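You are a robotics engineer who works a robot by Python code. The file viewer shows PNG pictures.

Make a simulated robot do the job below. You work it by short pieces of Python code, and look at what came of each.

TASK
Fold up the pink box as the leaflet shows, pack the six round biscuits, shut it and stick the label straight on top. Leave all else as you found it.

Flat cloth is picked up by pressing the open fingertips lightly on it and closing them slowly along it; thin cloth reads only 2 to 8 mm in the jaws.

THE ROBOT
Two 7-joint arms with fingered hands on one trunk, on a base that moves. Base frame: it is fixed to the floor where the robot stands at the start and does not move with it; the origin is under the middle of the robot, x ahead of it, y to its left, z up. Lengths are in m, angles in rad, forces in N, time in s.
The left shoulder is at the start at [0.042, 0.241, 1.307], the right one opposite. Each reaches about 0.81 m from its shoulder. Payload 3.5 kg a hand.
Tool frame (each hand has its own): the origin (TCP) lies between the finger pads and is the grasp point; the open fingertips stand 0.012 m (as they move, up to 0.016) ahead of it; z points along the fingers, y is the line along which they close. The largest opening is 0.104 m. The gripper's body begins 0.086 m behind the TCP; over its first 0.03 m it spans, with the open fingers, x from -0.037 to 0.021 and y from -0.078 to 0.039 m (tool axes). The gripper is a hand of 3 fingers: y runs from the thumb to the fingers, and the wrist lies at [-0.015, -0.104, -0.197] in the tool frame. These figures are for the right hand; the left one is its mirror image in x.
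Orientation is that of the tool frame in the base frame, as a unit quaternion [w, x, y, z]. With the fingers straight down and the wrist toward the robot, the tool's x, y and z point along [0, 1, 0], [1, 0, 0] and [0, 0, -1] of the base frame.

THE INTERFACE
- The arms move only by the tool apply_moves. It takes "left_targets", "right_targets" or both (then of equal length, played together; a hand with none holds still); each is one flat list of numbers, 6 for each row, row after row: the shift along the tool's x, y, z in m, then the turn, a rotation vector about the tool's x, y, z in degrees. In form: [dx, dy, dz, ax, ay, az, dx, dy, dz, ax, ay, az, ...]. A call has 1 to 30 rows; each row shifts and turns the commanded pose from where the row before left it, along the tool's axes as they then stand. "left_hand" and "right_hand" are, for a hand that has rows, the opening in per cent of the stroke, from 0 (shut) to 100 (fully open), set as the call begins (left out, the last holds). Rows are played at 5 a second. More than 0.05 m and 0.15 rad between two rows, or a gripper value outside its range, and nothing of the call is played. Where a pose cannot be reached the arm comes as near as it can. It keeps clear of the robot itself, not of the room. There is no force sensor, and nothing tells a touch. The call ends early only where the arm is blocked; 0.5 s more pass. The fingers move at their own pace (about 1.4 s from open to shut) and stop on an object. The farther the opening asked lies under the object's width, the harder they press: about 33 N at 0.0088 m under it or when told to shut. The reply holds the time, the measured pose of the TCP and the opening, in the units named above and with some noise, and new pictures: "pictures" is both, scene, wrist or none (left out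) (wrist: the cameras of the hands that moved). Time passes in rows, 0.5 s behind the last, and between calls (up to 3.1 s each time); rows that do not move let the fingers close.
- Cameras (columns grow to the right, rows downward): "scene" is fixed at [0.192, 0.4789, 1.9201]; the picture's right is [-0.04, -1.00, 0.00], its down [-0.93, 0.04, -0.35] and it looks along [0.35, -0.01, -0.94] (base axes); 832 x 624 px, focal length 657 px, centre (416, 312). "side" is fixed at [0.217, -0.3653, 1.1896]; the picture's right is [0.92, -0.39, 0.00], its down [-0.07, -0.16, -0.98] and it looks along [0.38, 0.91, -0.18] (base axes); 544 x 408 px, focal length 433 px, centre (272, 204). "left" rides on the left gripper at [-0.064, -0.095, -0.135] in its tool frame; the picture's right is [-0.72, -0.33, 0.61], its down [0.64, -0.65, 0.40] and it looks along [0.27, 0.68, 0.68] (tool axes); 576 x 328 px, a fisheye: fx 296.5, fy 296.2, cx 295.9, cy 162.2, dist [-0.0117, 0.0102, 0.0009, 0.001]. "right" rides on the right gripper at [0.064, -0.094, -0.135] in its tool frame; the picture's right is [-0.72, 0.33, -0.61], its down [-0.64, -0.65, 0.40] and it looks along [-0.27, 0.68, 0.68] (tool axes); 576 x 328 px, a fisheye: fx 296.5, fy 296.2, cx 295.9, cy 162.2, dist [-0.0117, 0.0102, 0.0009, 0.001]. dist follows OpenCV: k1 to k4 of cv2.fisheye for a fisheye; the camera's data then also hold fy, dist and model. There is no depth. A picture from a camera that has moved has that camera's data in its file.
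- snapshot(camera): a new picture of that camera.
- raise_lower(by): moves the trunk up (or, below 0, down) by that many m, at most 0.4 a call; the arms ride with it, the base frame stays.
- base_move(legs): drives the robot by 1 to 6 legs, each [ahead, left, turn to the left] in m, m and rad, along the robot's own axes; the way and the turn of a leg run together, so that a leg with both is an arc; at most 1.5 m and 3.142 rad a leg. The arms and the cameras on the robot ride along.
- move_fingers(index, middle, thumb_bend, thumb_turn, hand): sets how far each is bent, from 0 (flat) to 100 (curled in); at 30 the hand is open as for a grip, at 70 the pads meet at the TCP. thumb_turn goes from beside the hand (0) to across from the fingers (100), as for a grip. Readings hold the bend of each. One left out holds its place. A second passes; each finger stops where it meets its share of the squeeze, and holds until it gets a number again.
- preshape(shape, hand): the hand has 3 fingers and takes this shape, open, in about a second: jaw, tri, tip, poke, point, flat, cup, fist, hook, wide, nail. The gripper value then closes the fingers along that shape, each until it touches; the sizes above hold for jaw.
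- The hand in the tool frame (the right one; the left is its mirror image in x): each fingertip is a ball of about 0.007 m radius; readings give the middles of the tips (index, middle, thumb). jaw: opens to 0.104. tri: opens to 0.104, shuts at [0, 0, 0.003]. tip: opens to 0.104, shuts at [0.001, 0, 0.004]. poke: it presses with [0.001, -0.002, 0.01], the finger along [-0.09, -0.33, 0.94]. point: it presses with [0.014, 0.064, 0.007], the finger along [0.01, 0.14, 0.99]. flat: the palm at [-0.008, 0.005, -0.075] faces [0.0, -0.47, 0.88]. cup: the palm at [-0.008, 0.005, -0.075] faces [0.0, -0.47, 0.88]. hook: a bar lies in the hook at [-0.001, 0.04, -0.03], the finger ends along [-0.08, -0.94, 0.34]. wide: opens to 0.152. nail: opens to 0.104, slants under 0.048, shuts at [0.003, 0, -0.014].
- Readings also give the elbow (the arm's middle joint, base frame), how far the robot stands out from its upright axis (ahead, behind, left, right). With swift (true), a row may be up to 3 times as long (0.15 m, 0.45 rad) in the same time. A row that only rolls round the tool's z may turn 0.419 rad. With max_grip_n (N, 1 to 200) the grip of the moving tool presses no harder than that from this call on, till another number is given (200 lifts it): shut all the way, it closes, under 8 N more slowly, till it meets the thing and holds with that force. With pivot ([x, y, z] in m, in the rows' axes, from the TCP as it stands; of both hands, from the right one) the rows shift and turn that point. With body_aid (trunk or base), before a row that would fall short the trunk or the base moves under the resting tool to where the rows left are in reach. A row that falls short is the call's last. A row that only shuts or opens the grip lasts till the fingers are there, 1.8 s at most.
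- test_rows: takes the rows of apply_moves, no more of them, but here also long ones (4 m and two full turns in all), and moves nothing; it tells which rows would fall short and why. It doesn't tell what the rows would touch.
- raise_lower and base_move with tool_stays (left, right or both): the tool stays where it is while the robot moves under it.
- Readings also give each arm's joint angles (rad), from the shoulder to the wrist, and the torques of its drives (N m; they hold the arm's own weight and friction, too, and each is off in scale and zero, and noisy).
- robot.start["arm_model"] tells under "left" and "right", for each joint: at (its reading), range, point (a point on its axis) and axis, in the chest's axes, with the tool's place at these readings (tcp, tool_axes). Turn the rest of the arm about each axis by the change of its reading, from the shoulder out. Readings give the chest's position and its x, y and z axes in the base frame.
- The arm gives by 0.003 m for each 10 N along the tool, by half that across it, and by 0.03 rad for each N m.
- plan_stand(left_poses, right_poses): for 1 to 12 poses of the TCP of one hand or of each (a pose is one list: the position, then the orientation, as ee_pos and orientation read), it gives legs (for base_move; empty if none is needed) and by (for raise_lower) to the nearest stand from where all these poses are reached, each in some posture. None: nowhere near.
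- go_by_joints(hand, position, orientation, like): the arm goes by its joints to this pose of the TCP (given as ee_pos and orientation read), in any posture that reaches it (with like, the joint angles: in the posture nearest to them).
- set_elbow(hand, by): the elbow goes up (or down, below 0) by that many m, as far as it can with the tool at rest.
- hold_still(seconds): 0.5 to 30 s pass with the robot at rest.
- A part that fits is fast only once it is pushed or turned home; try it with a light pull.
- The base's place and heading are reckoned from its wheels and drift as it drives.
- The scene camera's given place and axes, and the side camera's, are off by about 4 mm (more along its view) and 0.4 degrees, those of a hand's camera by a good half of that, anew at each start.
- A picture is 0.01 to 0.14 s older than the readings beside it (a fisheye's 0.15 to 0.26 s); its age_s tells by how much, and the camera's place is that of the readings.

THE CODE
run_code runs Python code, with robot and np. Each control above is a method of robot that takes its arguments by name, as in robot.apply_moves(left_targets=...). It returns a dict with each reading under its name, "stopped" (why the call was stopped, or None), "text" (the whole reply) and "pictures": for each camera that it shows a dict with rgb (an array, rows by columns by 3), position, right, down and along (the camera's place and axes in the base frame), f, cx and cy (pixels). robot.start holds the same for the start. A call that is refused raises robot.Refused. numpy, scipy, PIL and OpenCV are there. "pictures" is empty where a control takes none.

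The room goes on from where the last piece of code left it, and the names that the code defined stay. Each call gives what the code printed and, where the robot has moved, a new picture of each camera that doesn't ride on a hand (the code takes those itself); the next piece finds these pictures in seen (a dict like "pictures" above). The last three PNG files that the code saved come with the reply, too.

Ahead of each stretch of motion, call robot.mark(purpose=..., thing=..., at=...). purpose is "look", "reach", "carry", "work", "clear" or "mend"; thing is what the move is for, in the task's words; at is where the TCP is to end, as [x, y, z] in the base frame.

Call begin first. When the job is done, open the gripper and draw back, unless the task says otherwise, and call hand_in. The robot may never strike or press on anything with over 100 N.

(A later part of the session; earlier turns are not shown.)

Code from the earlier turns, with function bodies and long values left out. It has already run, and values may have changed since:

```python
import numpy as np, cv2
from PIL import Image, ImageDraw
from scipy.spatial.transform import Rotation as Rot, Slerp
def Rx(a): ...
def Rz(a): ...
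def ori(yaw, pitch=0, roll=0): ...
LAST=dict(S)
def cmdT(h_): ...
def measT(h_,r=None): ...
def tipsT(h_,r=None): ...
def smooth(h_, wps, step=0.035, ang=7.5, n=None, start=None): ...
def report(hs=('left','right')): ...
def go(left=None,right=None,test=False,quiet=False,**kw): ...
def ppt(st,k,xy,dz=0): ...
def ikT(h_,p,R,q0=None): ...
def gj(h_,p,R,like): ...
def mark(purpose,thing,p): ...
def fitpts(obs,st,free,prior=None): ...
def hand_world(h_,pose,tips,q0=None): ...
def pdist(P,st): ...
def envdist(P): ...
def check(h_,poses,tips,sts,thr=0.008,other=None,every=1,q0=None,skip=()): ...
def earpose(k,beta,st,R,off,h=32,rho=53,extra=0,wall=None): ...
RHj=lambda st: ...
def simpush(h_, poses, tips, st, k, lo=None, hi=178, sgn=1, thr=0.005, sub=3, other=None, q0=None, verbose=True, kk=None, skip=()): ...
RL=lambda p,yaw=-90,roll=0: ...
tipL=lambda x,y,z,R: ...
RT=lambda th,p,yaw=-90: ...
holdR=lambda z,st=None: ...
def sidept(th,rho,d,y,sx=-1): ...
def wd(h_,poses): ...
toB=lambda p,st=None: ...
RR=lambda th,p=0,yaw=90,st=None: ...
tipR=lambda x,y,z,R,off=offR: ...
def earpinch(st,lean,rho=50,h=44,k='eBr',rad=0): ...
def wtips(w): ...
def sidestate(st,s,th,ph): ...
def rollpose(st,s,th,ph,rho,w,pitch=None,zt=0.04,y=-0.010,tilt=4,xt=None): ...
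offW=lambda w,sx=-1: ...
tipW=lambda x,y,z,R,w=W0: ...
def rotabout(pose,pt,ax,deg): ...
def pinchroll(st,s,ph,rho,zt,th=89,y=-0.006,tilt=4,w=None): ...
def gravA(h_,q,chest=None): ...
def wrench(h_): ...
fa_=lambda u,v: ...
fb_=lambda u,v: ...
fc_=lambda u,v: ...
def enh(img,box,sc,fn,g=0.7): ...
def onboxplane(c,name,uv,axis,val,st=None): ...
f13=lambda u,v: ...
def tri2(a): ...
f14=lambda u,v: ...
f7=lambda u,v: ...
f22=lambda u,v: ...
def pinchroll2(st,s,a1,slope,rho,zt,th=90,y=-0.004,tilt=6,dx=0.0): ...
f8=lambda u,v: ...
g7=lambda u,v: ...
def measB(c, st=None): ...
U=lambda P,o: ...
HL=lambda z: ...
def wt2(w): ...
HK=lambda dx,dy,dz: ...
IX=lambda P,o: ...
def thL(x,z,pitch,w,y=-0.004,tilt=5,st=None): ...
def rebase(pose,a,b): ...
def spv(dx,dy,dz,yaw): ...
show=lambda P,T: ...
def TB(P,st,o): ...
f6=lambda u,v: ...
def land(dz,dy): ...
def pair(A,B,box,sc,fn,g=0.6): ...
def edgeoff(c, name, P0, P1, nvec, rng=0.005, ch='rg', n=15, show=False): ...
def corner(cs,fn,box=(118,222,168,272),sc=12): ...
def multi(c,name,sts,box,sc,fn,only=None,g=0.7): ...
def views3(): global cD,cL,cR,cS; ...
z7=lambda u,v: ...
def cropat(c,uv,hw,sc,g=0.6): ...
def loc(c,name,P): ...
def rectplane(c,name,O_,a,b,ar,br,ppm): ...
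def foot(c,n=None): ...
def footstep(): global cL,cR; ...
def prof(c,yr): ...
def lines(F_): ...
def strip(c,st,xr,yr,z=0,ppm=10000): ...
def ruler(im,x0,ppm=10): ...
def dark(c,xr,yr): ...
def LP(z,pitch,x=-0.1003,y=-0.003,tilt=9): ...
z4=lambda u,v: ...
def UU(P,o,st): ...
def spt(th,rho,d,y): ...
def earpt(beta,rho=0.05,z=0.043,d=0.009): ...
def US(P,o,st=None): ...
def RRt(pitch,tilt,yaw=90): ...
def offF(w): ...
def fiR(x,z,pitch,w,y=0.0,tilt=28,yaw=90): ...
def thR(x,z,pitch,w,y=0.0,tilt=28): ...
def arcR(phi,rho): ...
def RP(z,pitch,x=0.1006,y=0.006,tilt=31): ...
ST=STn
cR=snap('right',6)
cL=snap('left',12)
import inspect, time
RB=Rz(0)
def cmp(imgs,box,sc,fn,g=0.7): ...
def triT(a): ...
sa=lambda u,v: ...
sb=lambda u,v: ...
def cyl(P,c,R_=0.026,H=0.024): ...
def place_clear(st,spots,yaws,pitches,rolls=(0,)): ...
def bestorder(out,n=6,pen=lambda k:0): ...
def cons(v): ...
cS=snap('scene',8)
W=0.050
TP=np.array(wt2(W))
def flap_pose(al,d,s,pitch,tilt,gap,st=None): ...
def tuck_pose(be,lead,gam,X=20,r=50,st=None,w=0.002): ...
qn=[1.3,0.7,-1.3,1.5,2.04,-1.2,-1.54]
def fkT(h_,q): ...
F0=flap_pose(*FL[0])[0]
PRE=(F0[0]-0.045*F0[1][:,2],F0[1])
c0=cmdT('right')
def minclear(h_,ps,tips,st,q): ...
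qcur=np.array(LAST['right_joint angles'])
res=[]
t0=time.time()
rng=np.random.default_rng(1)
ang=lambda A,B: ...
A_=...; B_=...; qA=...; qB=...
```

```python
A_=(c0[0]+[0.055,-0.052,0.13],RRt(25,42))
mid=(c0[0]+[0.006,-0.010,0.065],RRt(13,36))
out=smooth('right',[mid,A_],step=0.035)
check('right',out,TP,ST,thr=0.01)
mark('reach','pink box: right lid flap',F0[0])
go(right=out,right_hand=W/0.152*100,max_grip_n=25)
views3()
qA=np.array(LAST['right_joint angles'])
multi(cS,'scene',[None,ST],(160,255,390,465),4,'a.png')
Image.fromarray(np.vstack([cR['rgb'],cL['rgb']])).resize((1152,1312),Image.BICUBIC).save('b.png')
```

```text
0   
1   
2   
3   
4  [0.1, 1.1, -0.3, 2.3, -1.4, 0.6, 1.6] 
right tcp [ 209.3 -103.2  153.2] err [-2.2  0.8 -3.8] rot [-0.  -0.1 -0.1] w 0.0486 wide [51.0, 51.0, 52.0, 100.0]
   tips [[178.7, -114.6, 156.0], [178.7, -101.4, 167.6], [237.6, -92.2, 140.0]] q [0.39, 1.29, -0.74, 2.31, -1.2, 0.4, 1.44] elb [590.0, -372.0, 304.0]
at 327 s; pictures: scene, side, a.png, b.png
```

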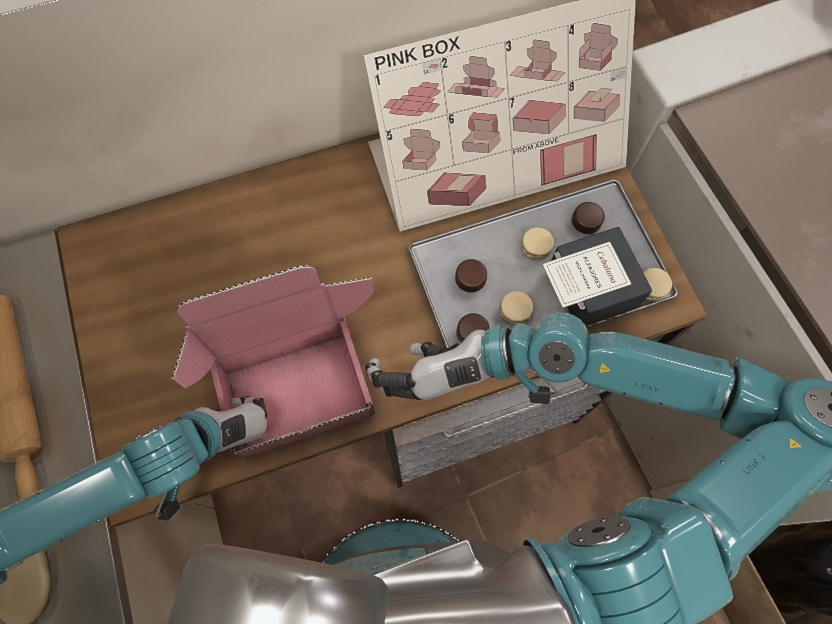

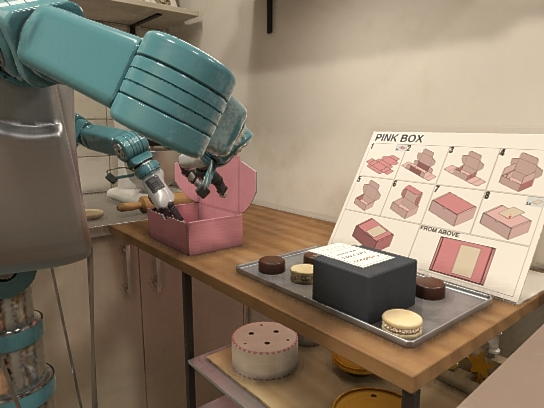

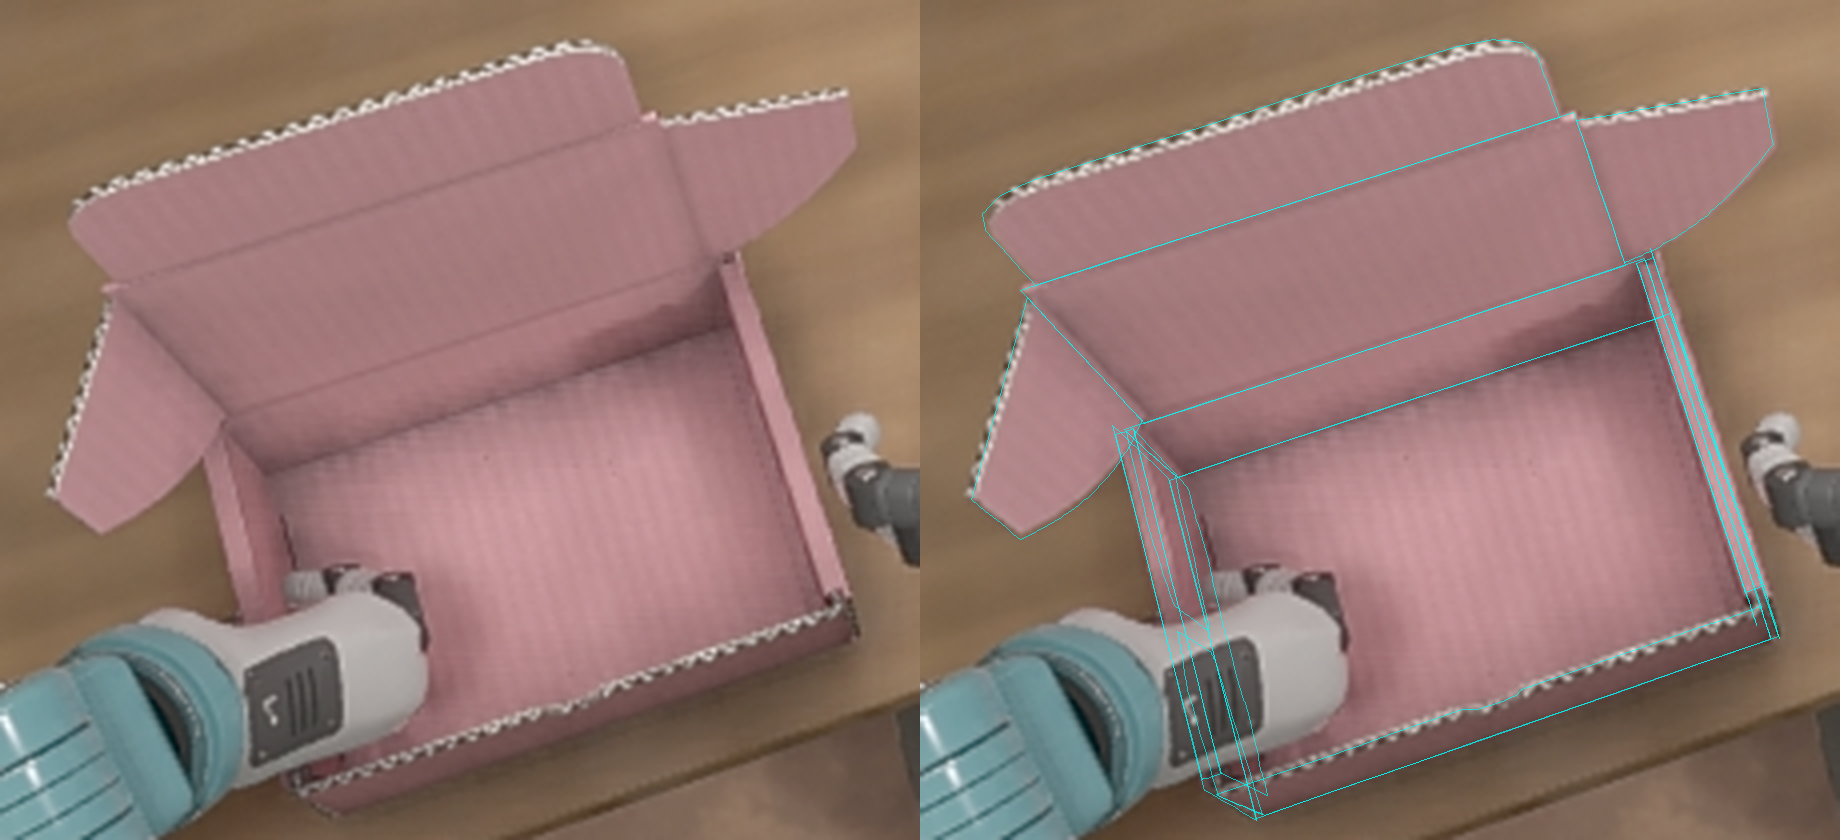

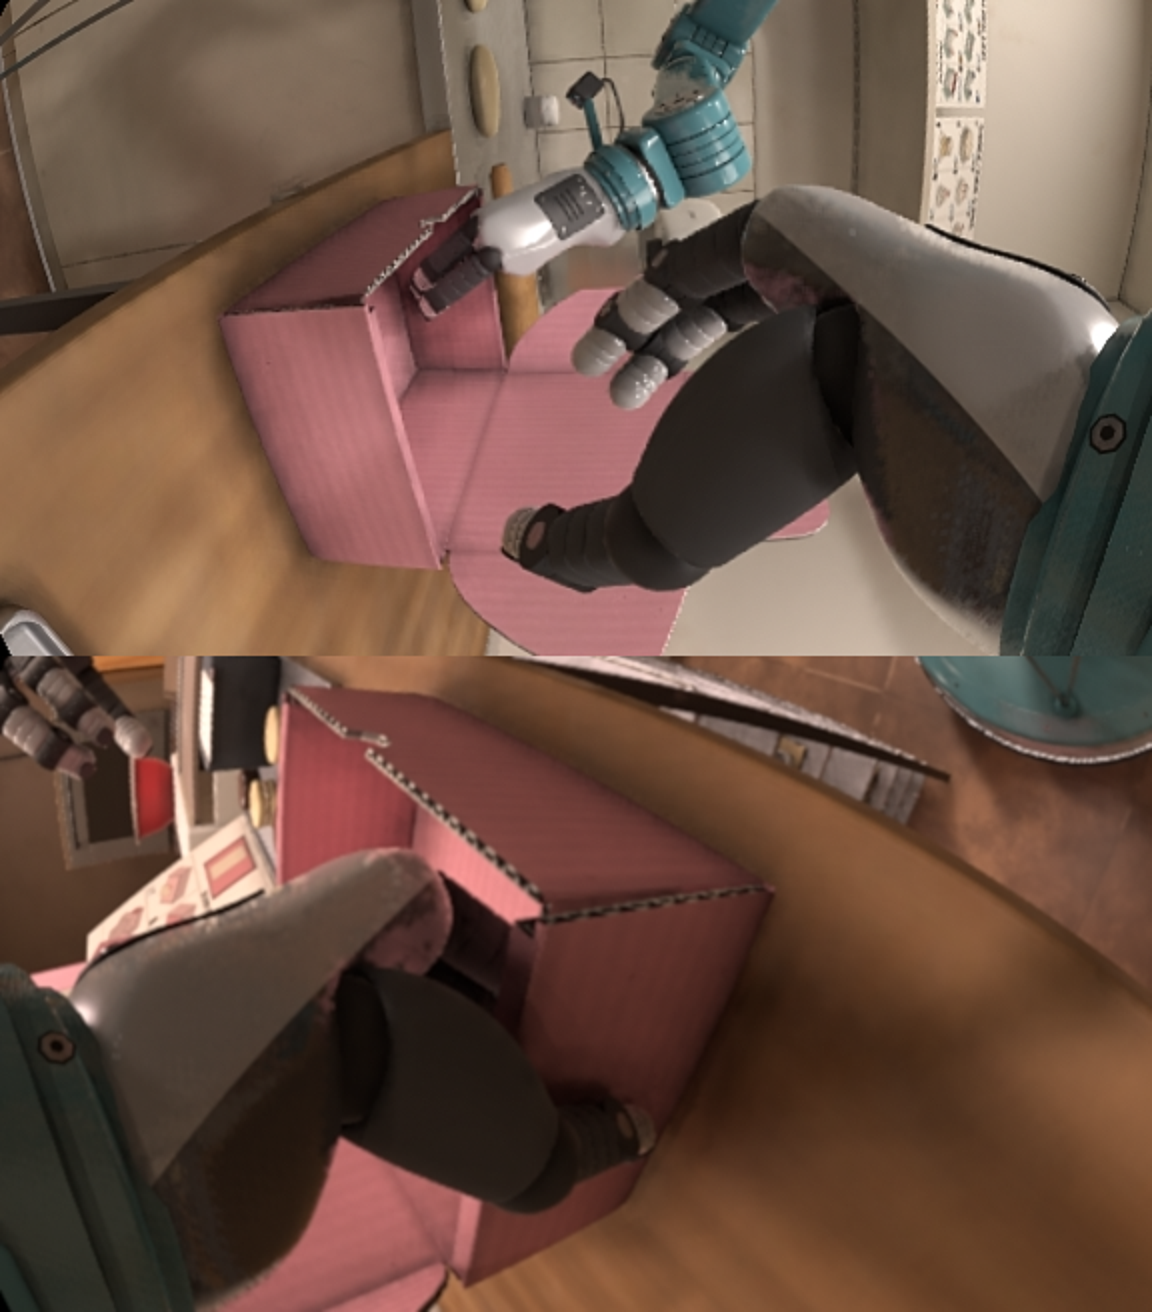

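```python
res=[];t0=time.time();c1=cmdT('right')
while time.time()-t0<45:
    pb=np.array([rng.uniform(0.17,0.24),rng.uniform(-0.05,0.02),rng.uniform(0.205,0.25)]);yb,pp,tb=rng.uniform(80,118),rng.uniform(10,30),rng.uniform(15,45)
    B_=(pb,Rx(tb)@ori(yb,pp));qB,e2,_=ikT('right',*B_,[0.8,1.1,-0.8,2,1.5,-0.8,-1.0])
    if e2>0.002 or qB[5]>-0.1: continue
    P_=[fkT('right',qA+(qB-qA)*t) for t in np.linspace(0,1,11)]
    Q_=P_+[PRE];L_=sum(np.linalg.norm(a[0]-b[0])+0.1*ang(a[1],b[1]) for a,b in zip(Q_,Q_[1:]))
    if L_>0.62: continue
    cl=min(minclear('right',p_,TP,ST,None) for p_ in P_)
    res.append((round(cl*1000),round(L_*1000),pb.round(3).tolist(),round(yb),round(pp),round(tb),qB.round(2).tolist()))
print(len(res))
for r_ in sorted([r for r in res if r[0]>=25],key=lambda r:r[1])[:8]: print(r_)
```

```text
94
(40, 493, [0.229, -0.042, 0.211], 84, 14, 42, [0.66, 1.23, -0.71, 2.3, 1.47, -0.56, -1.0])
(38, 501, [0.221, -0.004, 0.231], 81, 13, 43, [0.76, 1.12, -0.72, 2.21, 1.4, -0.62, -0.91])
(34, 501, [0.2, -0.034, 0.232], 82, 13, 39, [0.81, 1.11, -0.76, 2.32, 1.29, -0.7, -0.7])
(28, 504, [0.185, -0.048, 0.209], 89, 18, 41, [0.74, 1.08, -0.77, 2.29, 1.42, -0.67, -0.97])
(28, 511, [0.191, -0.04, 0.216], 88, 15, 40, [0.79, 1.08, -0.77, 2.28, 1.39, -0.73, -0.9])
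(27, 511, [0.199, -0.042, 0.206], 86, 19, 38, [0.68, 1.1, -0.7, 2.24, 1.55, -0.66, -1.06])
(40, 543, [0.225, -0.045, 0.219], 81, 20, 34, [0.56, 1.17, -0.55, 2.23, 1.71, -0.65, -1.09])
(38, 549, [0.197, -0.036, 0.24], 82, 24, 35, [0.63, 1.05, -0.55, 2.2, 1.7, -0.71, -1.09])
at 327 s; pictures: none, as the robot has not moved
```

```python
B_=(np.array([0.215,-0.018,0.228]),Rx(41)@ori(85,13));qB,e2,_=ikT('right',*B_,[0.76,1.12,-0.72,2.21,1.4,-0.62,-0.91])
P_=[fkT('right',qA+(qB-qA)*t) for t in np.linspace(0,1,21)];cl=min(minclear('right',p_,TP,ST,None) for p_ in P_);print(cl,qB.round(2))
if cl>0.027:
    gj('right',B_[0],B_[1],[float(v) for v in qB]);report()
```

```text
0.036679807735548776 [ 0.79  1.1  -0.72  2.23  1.43 -0.71 -0.92]
right tcp [215.5 -17.6 228.3] err [0.5 0.4 0.3] rot [-0.1  0.1 -0.2] w 0.0486 wide [51.0, 51.0, 52.0, 100.0]
   tips [[183.0, -22.5, 228.4], [184.7, -9.1, 239.7], [246.5, -13.0, 217.7]] q [0.79, 1.11, -0.74, 2.24, 1.42, -0.7, -0.91] elb [567.0, -308.0, 298.0]
left tcp [-43.9 -58.   28.4] err [-0.9  1.1 -0.6] rot [ 0.2 -0.7  0.3] w 0.0047 wide [69.0, 70.0, 67.0, 100.0]
   tips [[-37.3, -62.4, 20.0], [-34.8, -47.6, 27.9], [-53.9, -55.9, 29.7]] q [1.09, 0.75, -1.57, 2.11, 0.66, -1.01, -0.39] elb [-359.0, -218.0, 269.0]
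right tcp [215.5 -17.6 228.3] err [0.5 0.4 0.3] rot [-0.1  0.1 -0.2] w 0.0486 wide [51.0, 51.0, 52.0, 100.0]
   tips [[183.0, -22.5, 228.4], [184.7, -9.1, 239.7], [246.5, -13.0, 217.7]] q [0.79, 1.11, -0.74, 2.24, 1.42, -0.7, -0.91] elb [567.0, -308.0, 298.0]
at 330 s; pictures: scene, side
```

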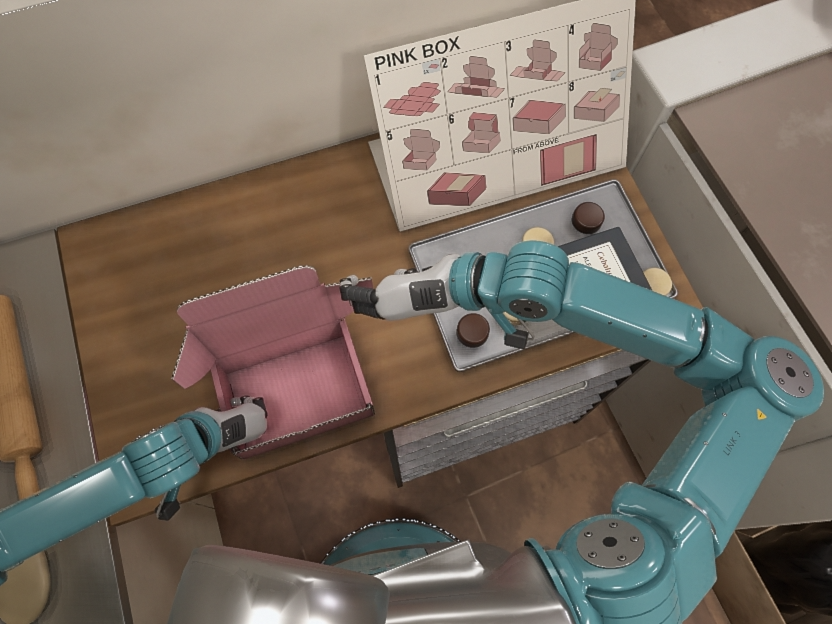

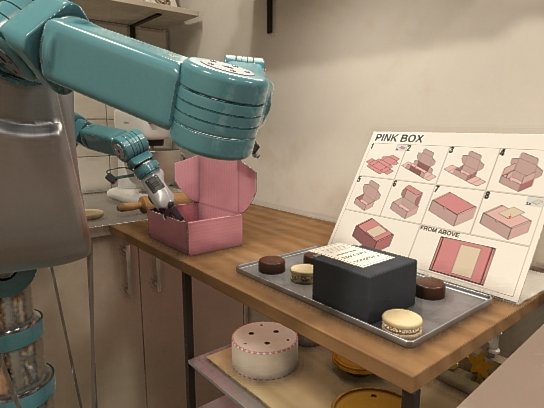

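```python
def flap_pose2(al,ya,d,s,pitch,tilt):
    th=ppt(dict(ST,fr=al),'fr',(93+d,143+s),-8.5);R=RB@Rx(tilt)@ori(ya,pitch);return (th-R@TP[2],R)
FP=[flap_pose2(-10,121,49,98,17,20),flap_pose2(2,110,48,98,17,21),flap_pose2(15,98,48,98,17,22),flap_pose2(35,81,48,98,17,22),flap_pose2(55,68,48,97,16,22),flap_pose2(75,60,48,97,14,22),flap_pose2(92,56,48,97,12,22),flap_pose2(109,56,48,97,10,22)]
P1=(FP[0][0]+[0.022,-0.003,0.030],Rx(26)@ori(112,16))
app=smooth('right',[P1,FP[0]],step=0.02,ang=7)
check('right',app,TP,ST,thr=0.012)
sw=smooth('right',FP[1:],step=0.012,ang=6,start=FP[0]);print(len(app),len(sw))
r_=simpush('right',sw,TP,ST,'fr',thr=0.004)
go(right=app+sw,test=True)
```

```text
0   
1   
2   
3   
4   L/middle3 5, T/middle3 9, fr/middle3 5
5   L/middle3 2, T/middle3 6, fr/middle3 2
6  [1.2, 0.6, -1.0, 1.4, 1.9, -1.4, -1.5] L/middle3 2, T/middle2 10, fr/thumb2 6
7 13
0 fr -1   L/middle3 2
1 fr 5 thumb2  L/middle3 2
2 fr 12 thumb2  L/middle3 1
3 fr 18 thumb2  L/middle3 1
4 fr 24 thumb2  L/middle3 1
5 fr 30 thumb2  L/middle3 1
6 fr 37 thumb2  L/middle3 1
7 fr 44 thumb2  L/middle3 1
8 fr 53 thumb3  L/middle3 2
9 fr 66 thumb3  L/middle3 4
10 fr 81 thumb3  
11 fr 96 thumb3  
12 fr 109 thumb3  L/middle3 3
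q [0.83, 0.7, -0.93, 2.28, 0.59, -1.03, 0.21]
every row is in reach
right fingertips at the last pose, as now bent (base frame): [[0.498, 0.644, 1.105], [0.513, 0.639, 1.11], [0.49, 0.583, 1.084]]
at 330 s; pictures: scene, side
```

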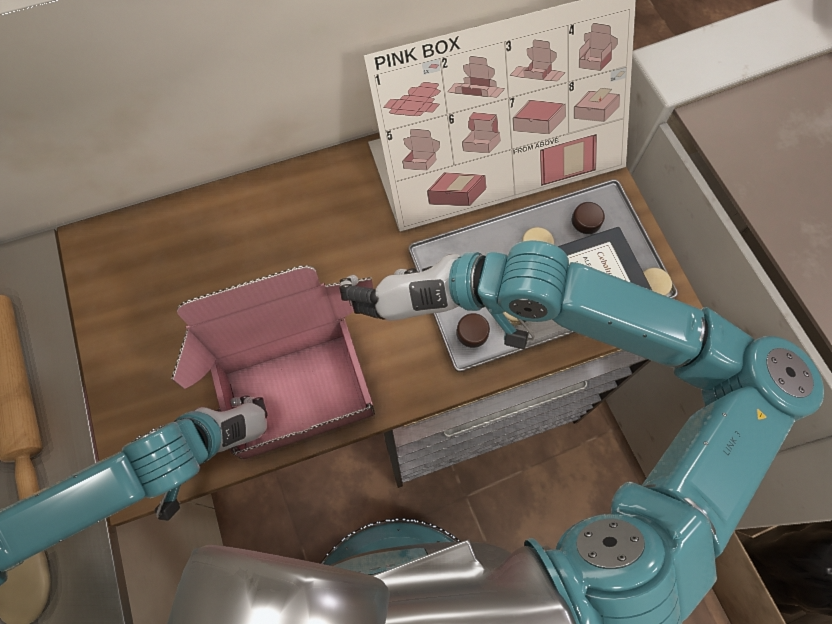

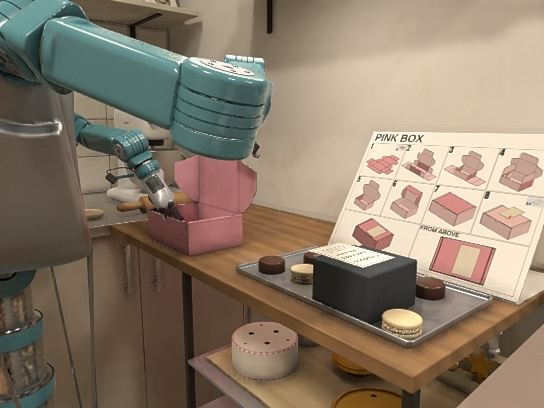

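```python
mark('reach','pink box: right lid flap',FP[0][0])
go(right=app,quiet=True)
mark('work','pink box: fold the right lid flap',FP[-1][0])
go(right=sw[:8])
print(wrench('left')[0],wrench('right')[0])
views3()
multi(cS,'scene',[None,dict(ST,fr=44)],(160,255,410,465),3.5,'a.png')
Image.fromarray(np.vstack([cR['rgb'],cL['rgb']])).resize((1152,1312),Image.BICUBIC).save('b.png')
```

```text
right tcp [160.8 -11.2 186.7] err [0.1 0.3 0.8] rot [ 0.1 -0.   0.1] w 0.035 wide [62.0, 47.0, 60.0, 100.0]
   tips [[142.4, -13.2, 188.1], [128.9, 3.5, 201.2], [178.8, -10.3, 177.7]] q [0.82, 0.88, -0.83, 2.1, 1.3, -0.78, -0.56] elb [525.0, -267.0, 256.0]
[ 0.6  0.  -0.5] [-3.7  1.1 -0.1]
at 335 s; pictures: scene, side, a.png, b.png
```

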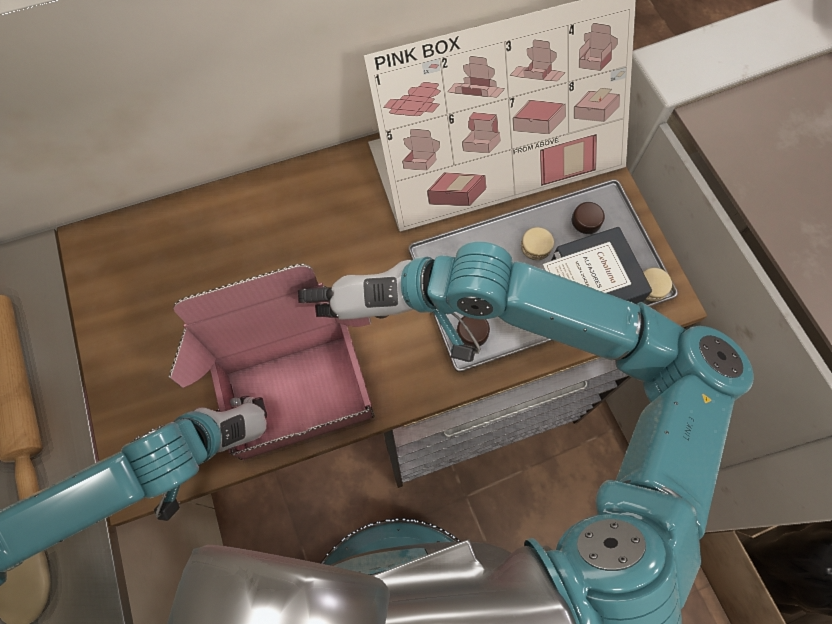

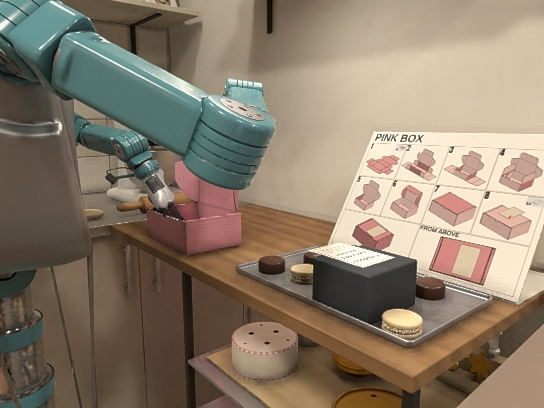

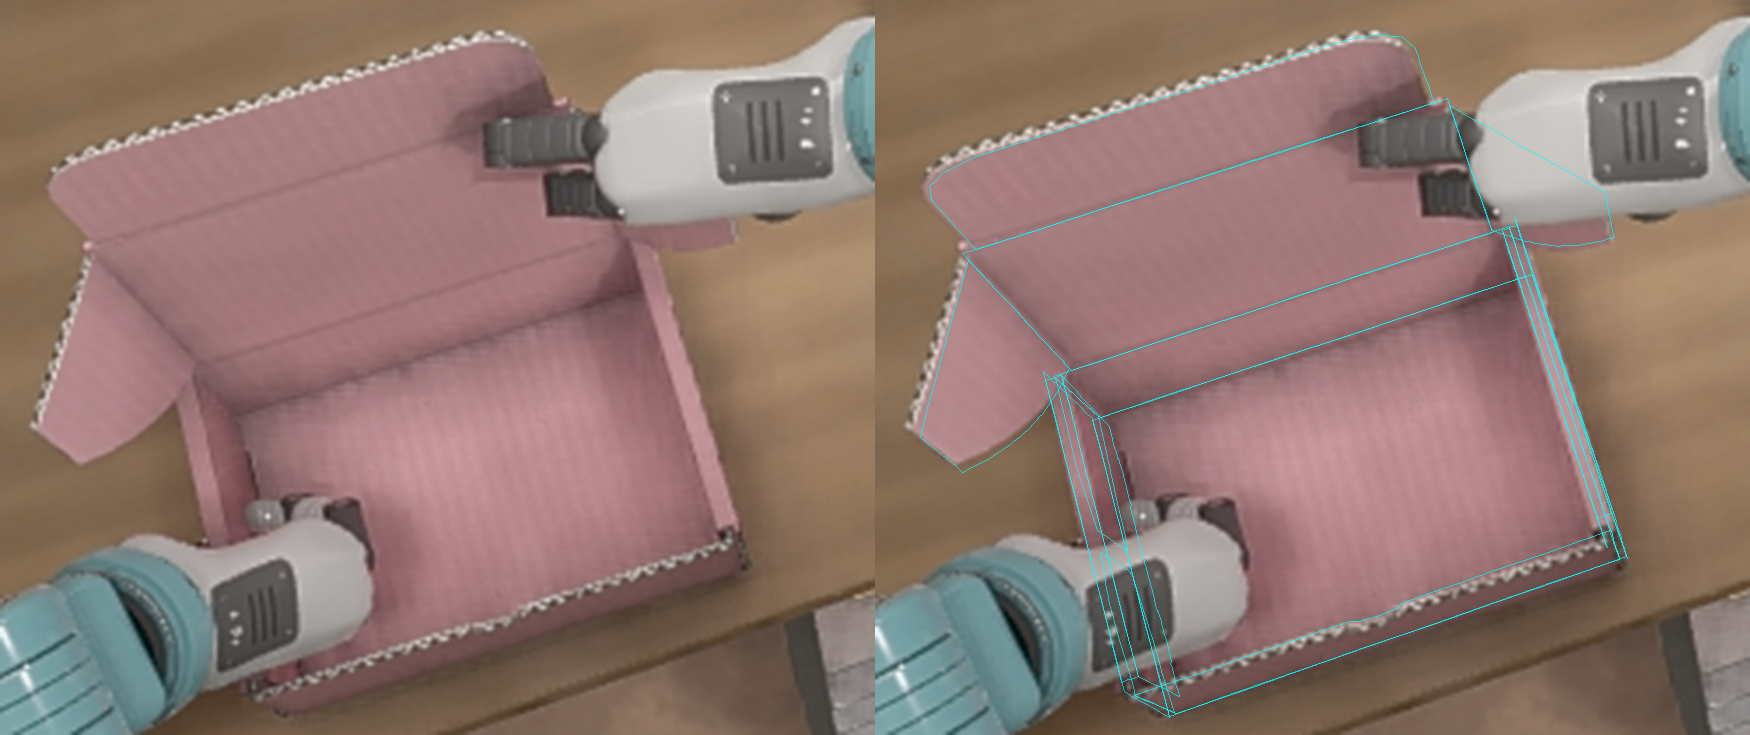

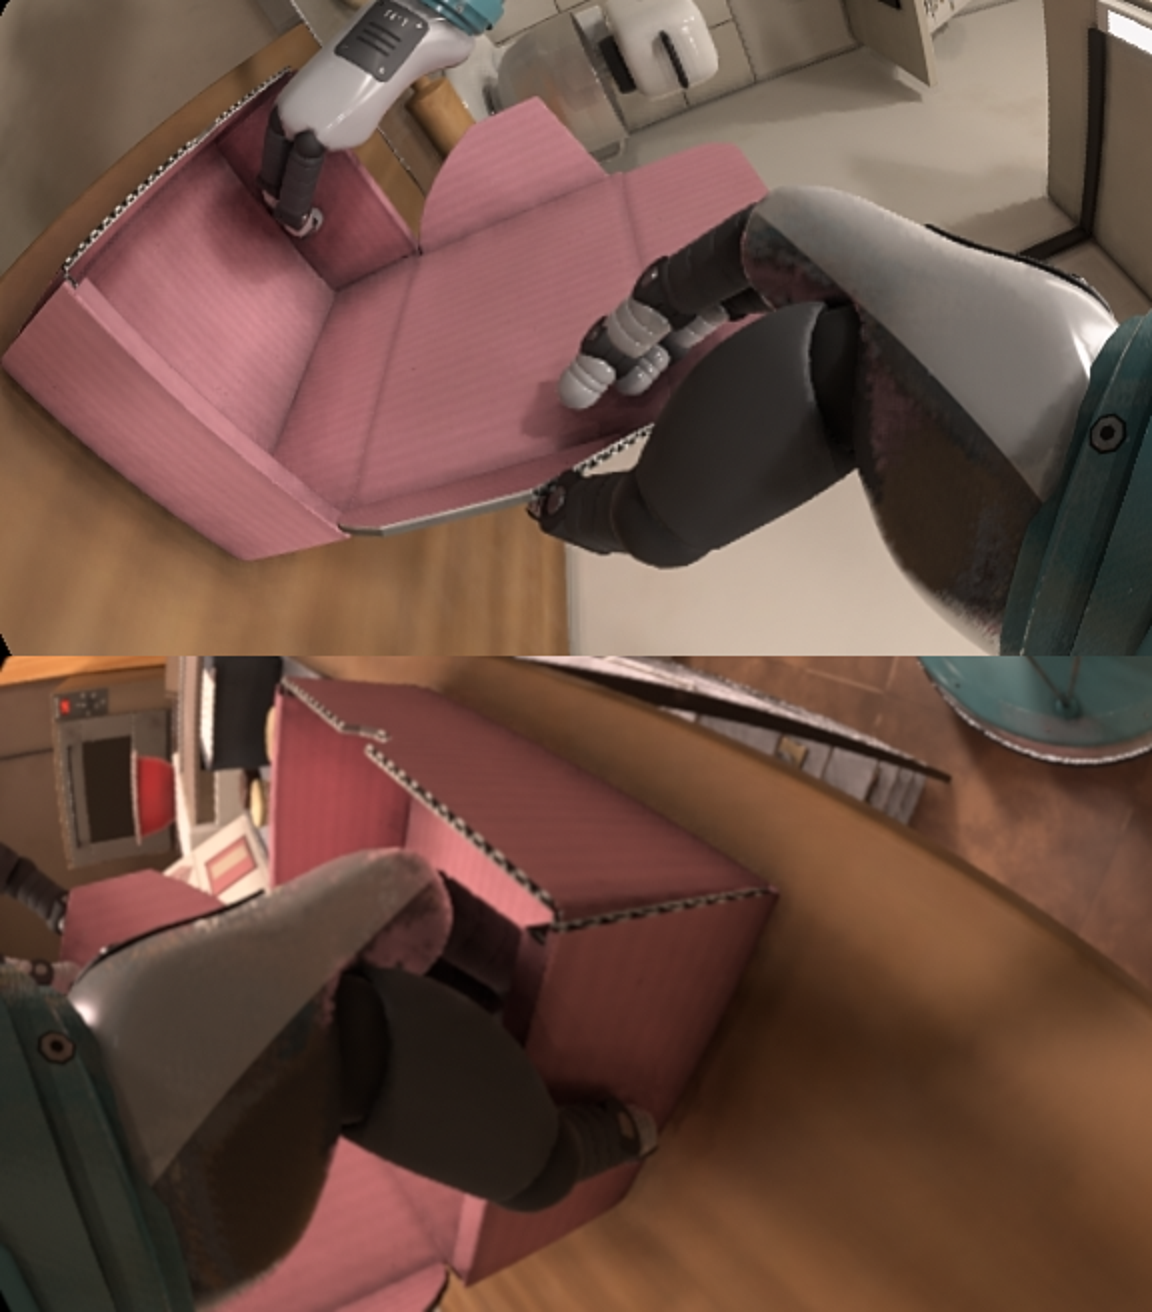

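```python
report()
def tooltips(h_):
    p,R=measT(h_);t=(tipsT(h_)-p)@R
    return t*[-1,1,1] if h_=='left' else t
TP2=tooltips('right');print((TP2*1000).round(1))
z35=lambda u,v:(160+u/3.5-.5,255+v/3.5-.5)
obs=[(cS,'scene','L',(-93,279),z35(87,244)),(cS,'scene','L',(93,279),z35(567,100)),(cS,'scene','fl',(-156.8,250),z35(35,426)),(cS,'scene','fl',(-156.8,203),z35(82,464)),
(cS,'scene','fr',(156.8,203),z35(737,241)),(cS,'scene','F',(100.7,-142.7),z35(737,540)),(cS,'scene','F',(-100.7,-142.7),z35(256,700)),(cS,'scene','base',(-102,-70),z35(290,717)),(cS,'scene','base',(102,-70),z35(746,566)),(cS,'scene','B',(-93,143),z35(195,372))]
S3=fitpts(obs,dict(ST,fr=46),['x','y','yaw','L','fr','fl','F'])
```

```text
left tcp [-44.  -58.   28.6] err [-1.   1.2 -0.4] rot [ 0.1 -0.7  0.2] w 0.0046 wide [69.0, 70.0, 67.0, 100.0]
   tips [[-37.4, -62.4, 20.2], [-34.8, -47.6, 28.1], [-54.0, -55.9, 29.9]] q [1.09, 0.75, -1.57, 2.11, 0.66, -1.0, -0.4] elb [-359.0, -220.0, 271.0]
right tcp [160.8 -11.2 186.7] err [0.1 0.3 0.8] rot [ 0.1 -0.   0.1] w 0.035 wide [62.0, 47.0, 60.0, 100.0]
   tips [[142.4, -13.2, 188.1], [128.9, 3.5, 201.2], [178.8, -10.3, 177.7]] q [0.82, 0.88, -0.83, 2.1, 1.3, -0.78, -0.56] elb [525.0, -267.0, 256.0]
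[[  6.1  17.3   3. ]
 [-10.   36.6   2.6]
 [ -2.2 -19.7   3.2]]
{'x': 55.1, 'y': -59.8, 'yaw': -0.8, 'L': -5.2, 'fr': 44.5, 'fl': 53.5, 'F': 86.4} res [-0.5  0.2  1.1 -1.1  0.3  0.3 -0.6  0.5  0.2  0.1 -1.   0.4 -0.4  0.   1.  -0.2 -0.4  0.   0.3 -0.3]
at 335 s; pictures: none, as the robot has not moved
```

```python
ST.update(x=55.1,y=-59.8,yaw=-0.8,L=-4.5,fl=53.5,F=86.6);RB=Rz(ST['yaw'])
TP=TP2.copy()
FP2=[flap_pose2(60,66,47,97,16,22),flap_pose2(77,58,47,97,14,22),flap_pose2(93,54,47,97,12,22),flap_pose2(109,54,47,97,10,22)]
sw2=smooth('right',FP2,step=0.012,ang=6);print(len(sw2))
r_=simpush('right',sw2,TP,dict(ST,fr=45),'fr',thr=0.006)
```

```text
6
0 fr 56   
1 fr 61 thumb3  
2 fr 71 thumb3  
3 fr 84 thumb3  
4 fr 97 thumb3  
5 fr 109 thumb3  
q [0.78, 0.73, -0.93, 2.32, 0.51, -1.04, 0.27]
at 335 s; pictures: none, as the robot has not moved
```

```python
go(right=sw2)
print(wrench('left')[0],wrench('right')[0])
views3();print((tooltips('right')*1000).round(1))
multi(cS,'scene',[None,dict(ST,fr=109)],(160,255,410,465),3.5,'a.png')
multi(cR,'right',[None,dict(ST,fr=109)],(0,0,450,328),2,'b.png')
```

```text
right tcp [124.5 -27.6 183.1] err [-0.2  1.2  1.3] rot [ 0.2  0.3 -0.2] w 0.0371 wide [59.0, 46.0, 58.0, 100.0]
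   tips [[104.5, -20.9, 185.7], [101.1, 0.7, 198.0], [144.0, -36.0, 172.9]] q [0.68, 0.66, -0.81, 2.32, 0.52, -1.09, 0.17] elb [473.0, -264.0, 202.0]
[ 2.3  1.1 -2. ] [-3.8  1.7 -2.9]
[[  6.3  20.    3.6]
 [-11.4  37.9   3.5]
 [ -2.5 -23.3   2.3]]
at 336 s; pictures: scene, side, a.png, b.png
```

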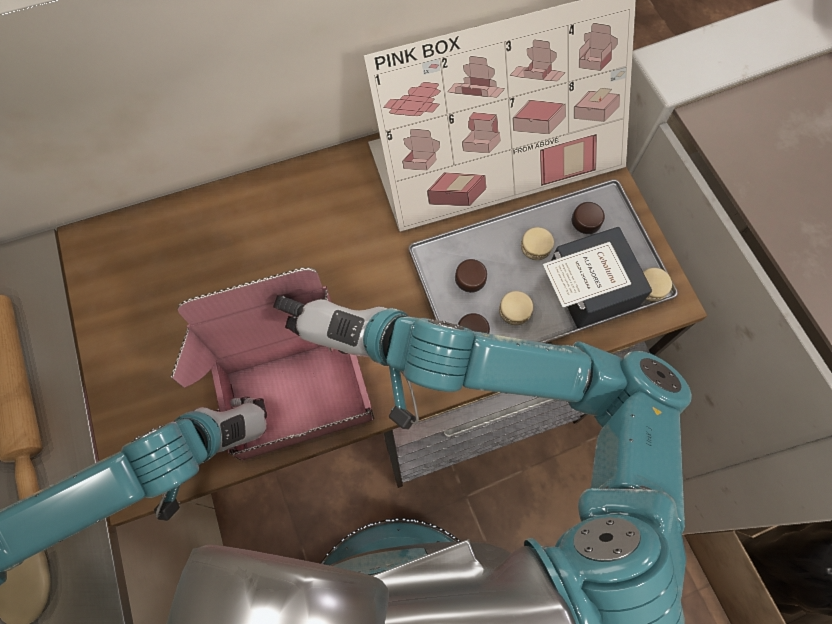

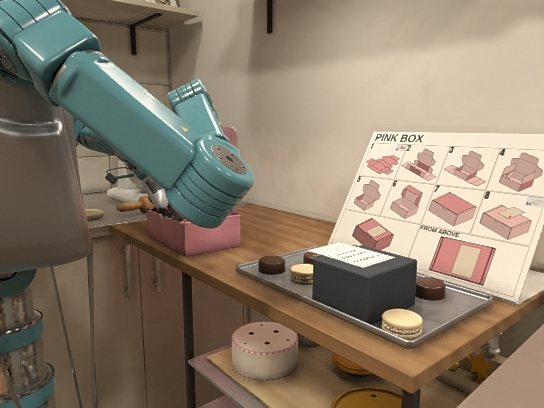

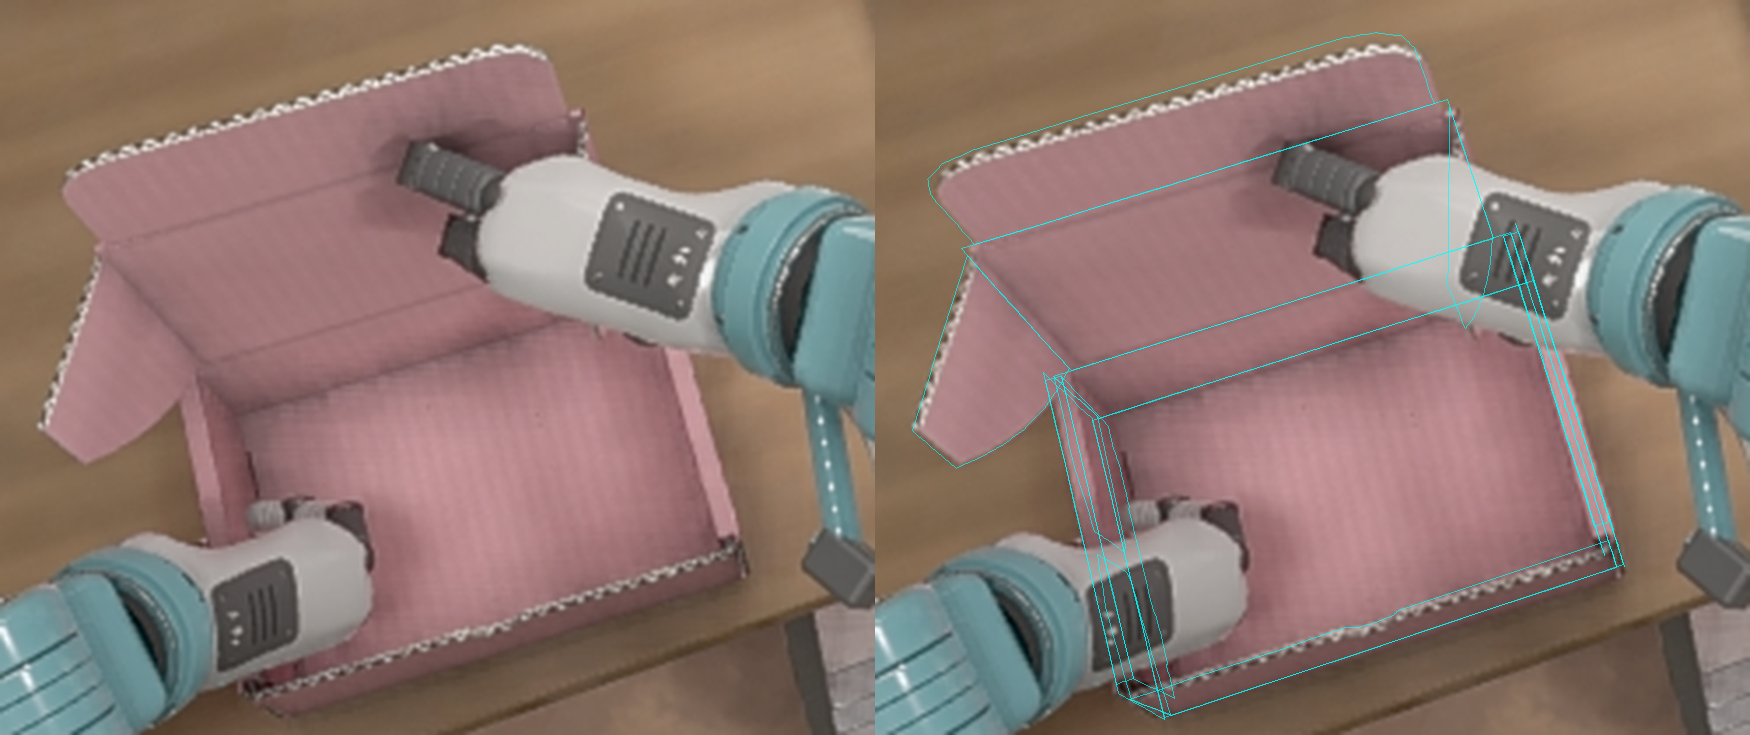

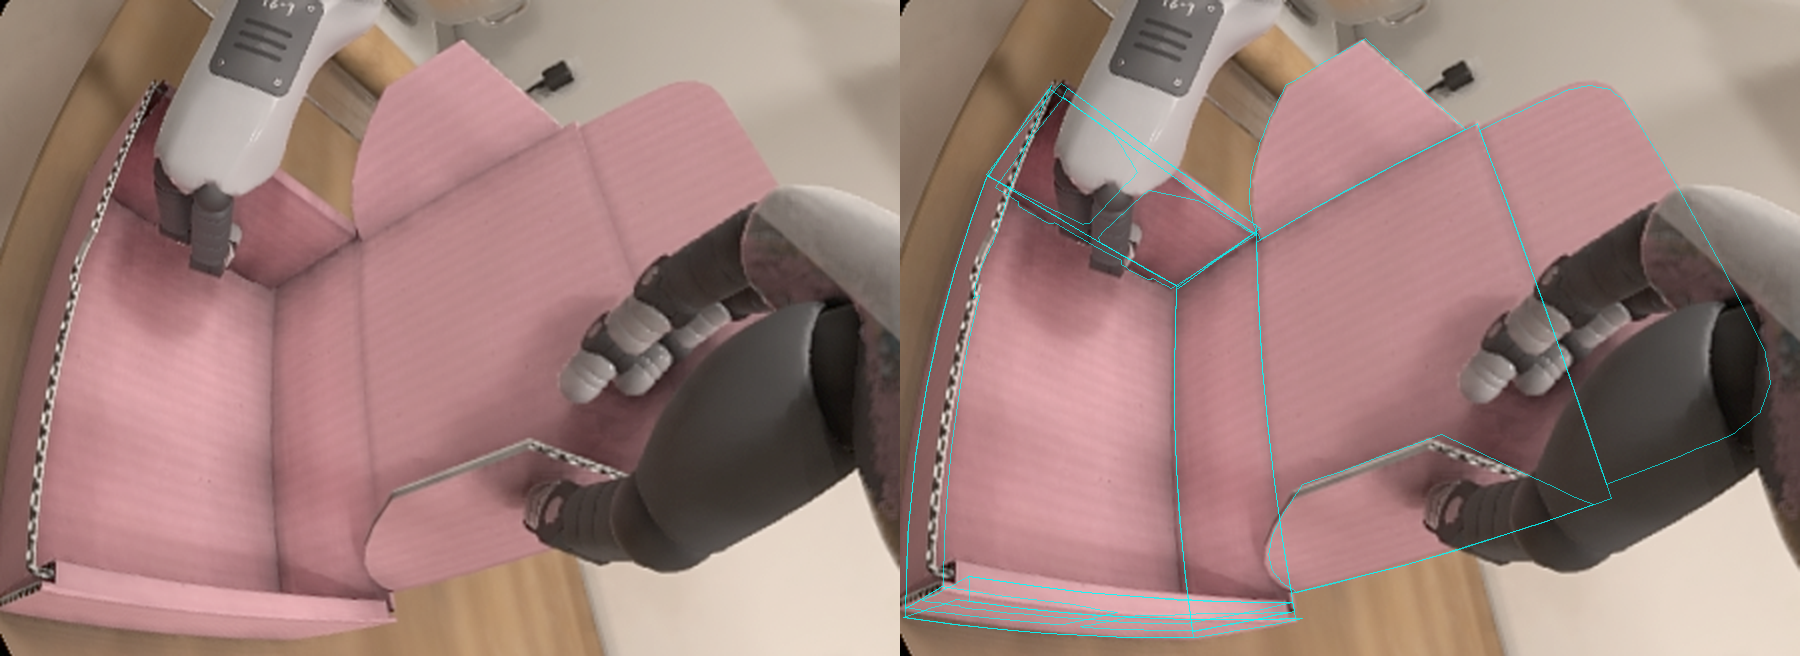

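```python
W=0.060;TP=np.array(wt2(W));TP[:,2]-=0.0012
ST.update(y=-60.8,yaw=-1.6,L=-3.5,x=55.2);RB=Rz(ST['yaw'])
c0=cmdT('right');S1=dict(ST,fr=56)
G0=tuck_pose(0,14,55,X=46,r=47,st=S1)
PG=(G0[0]-0.062*G0[1][:,2]+[0.004,0.004,0],G0[1])
w1=(c0[0]+[0.030,-0.008,0.036],c0[1])
w2=(np.array([0.182,-0.028,0.272]),Slerp([0,1],Rot.from_matrix([c0[1],G0[1]]))(0.55).as_matrix())
pt=smooth('right',[w1,w2,PG],step=0.03,ang=8)
print(len(pt),PG[0])
check('right',pt,TP,S1,thr=0.015)
go(right=pt,test=True)
```

```text
12 [0.1607 0.0065 0.2926]
0   L/middle3 11, T/middle3 9, fr/thumb3 5
1   T/middle3 10
2   T/middle3 8
3   T/middle3 9
4   T/middle3 15
5   
6   
7   
8   
9   
10   
11  [0.8, 0.9, -0.6, 2.2, 0.9, -0.8, 1.4] 
every row is in reach
right fingertips at the last pose, as now bent (base frame): [[0.553, 0.588, 1.212], [0.575, 0.583, 1.202], [0.515, 0.573, 1.197]]
at 336 s; pictures: scene, side
```

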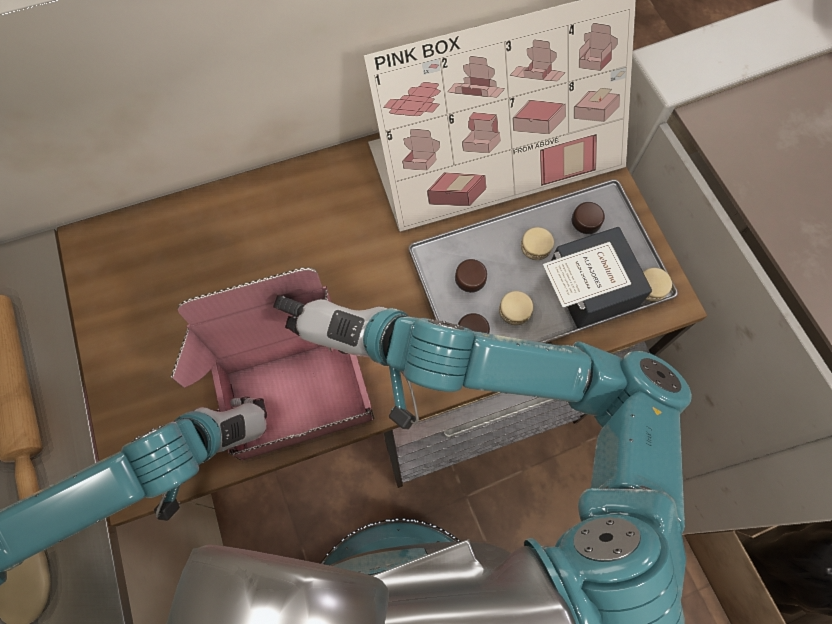

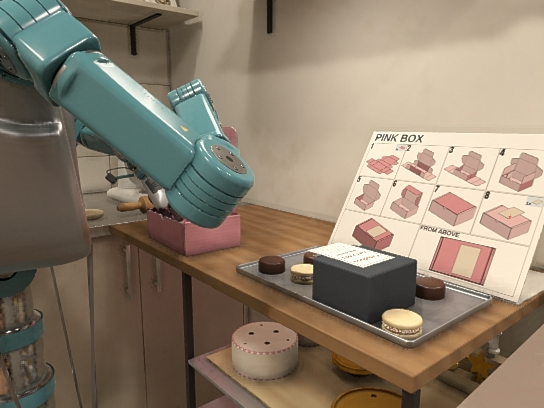

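```python
mark('reach','pink box: tuck of the lid',G0[0])
go(right=pt,right_hand=W/0.152*100)
views3();print((tooltips('right')*1000).round(1))
multi(cS,'scene',[None,S1],(160,255,410,465),3.5,'a.png')
multi(cR,'right',[None,S1],(0,0,450,328),2,'b.png')
```

```text
right tcp [161.7   6.5 293. ] err [1.  0.  0.4] rot [-0.2  0.4  0.1] w 0.0603 wide [47.0, 47.0, 47.0, 100.0]
   tips [[156.1, 42.9, 302.9], [166.4, 45.9, 289.7], [158.5, -30.1, 283.2]] q [0.57, 0.61, -0.3, 2.23, 0.92, -1.09, 1.11] elb [473.0, -280.0, 187.0]
[[  5.6  37.4   4.1]
 [-11.4  37.9   3.5]
 [ -0.5 -38.    2.9]]
at 339 s; pictures: scene, side, a.png, b.png
```

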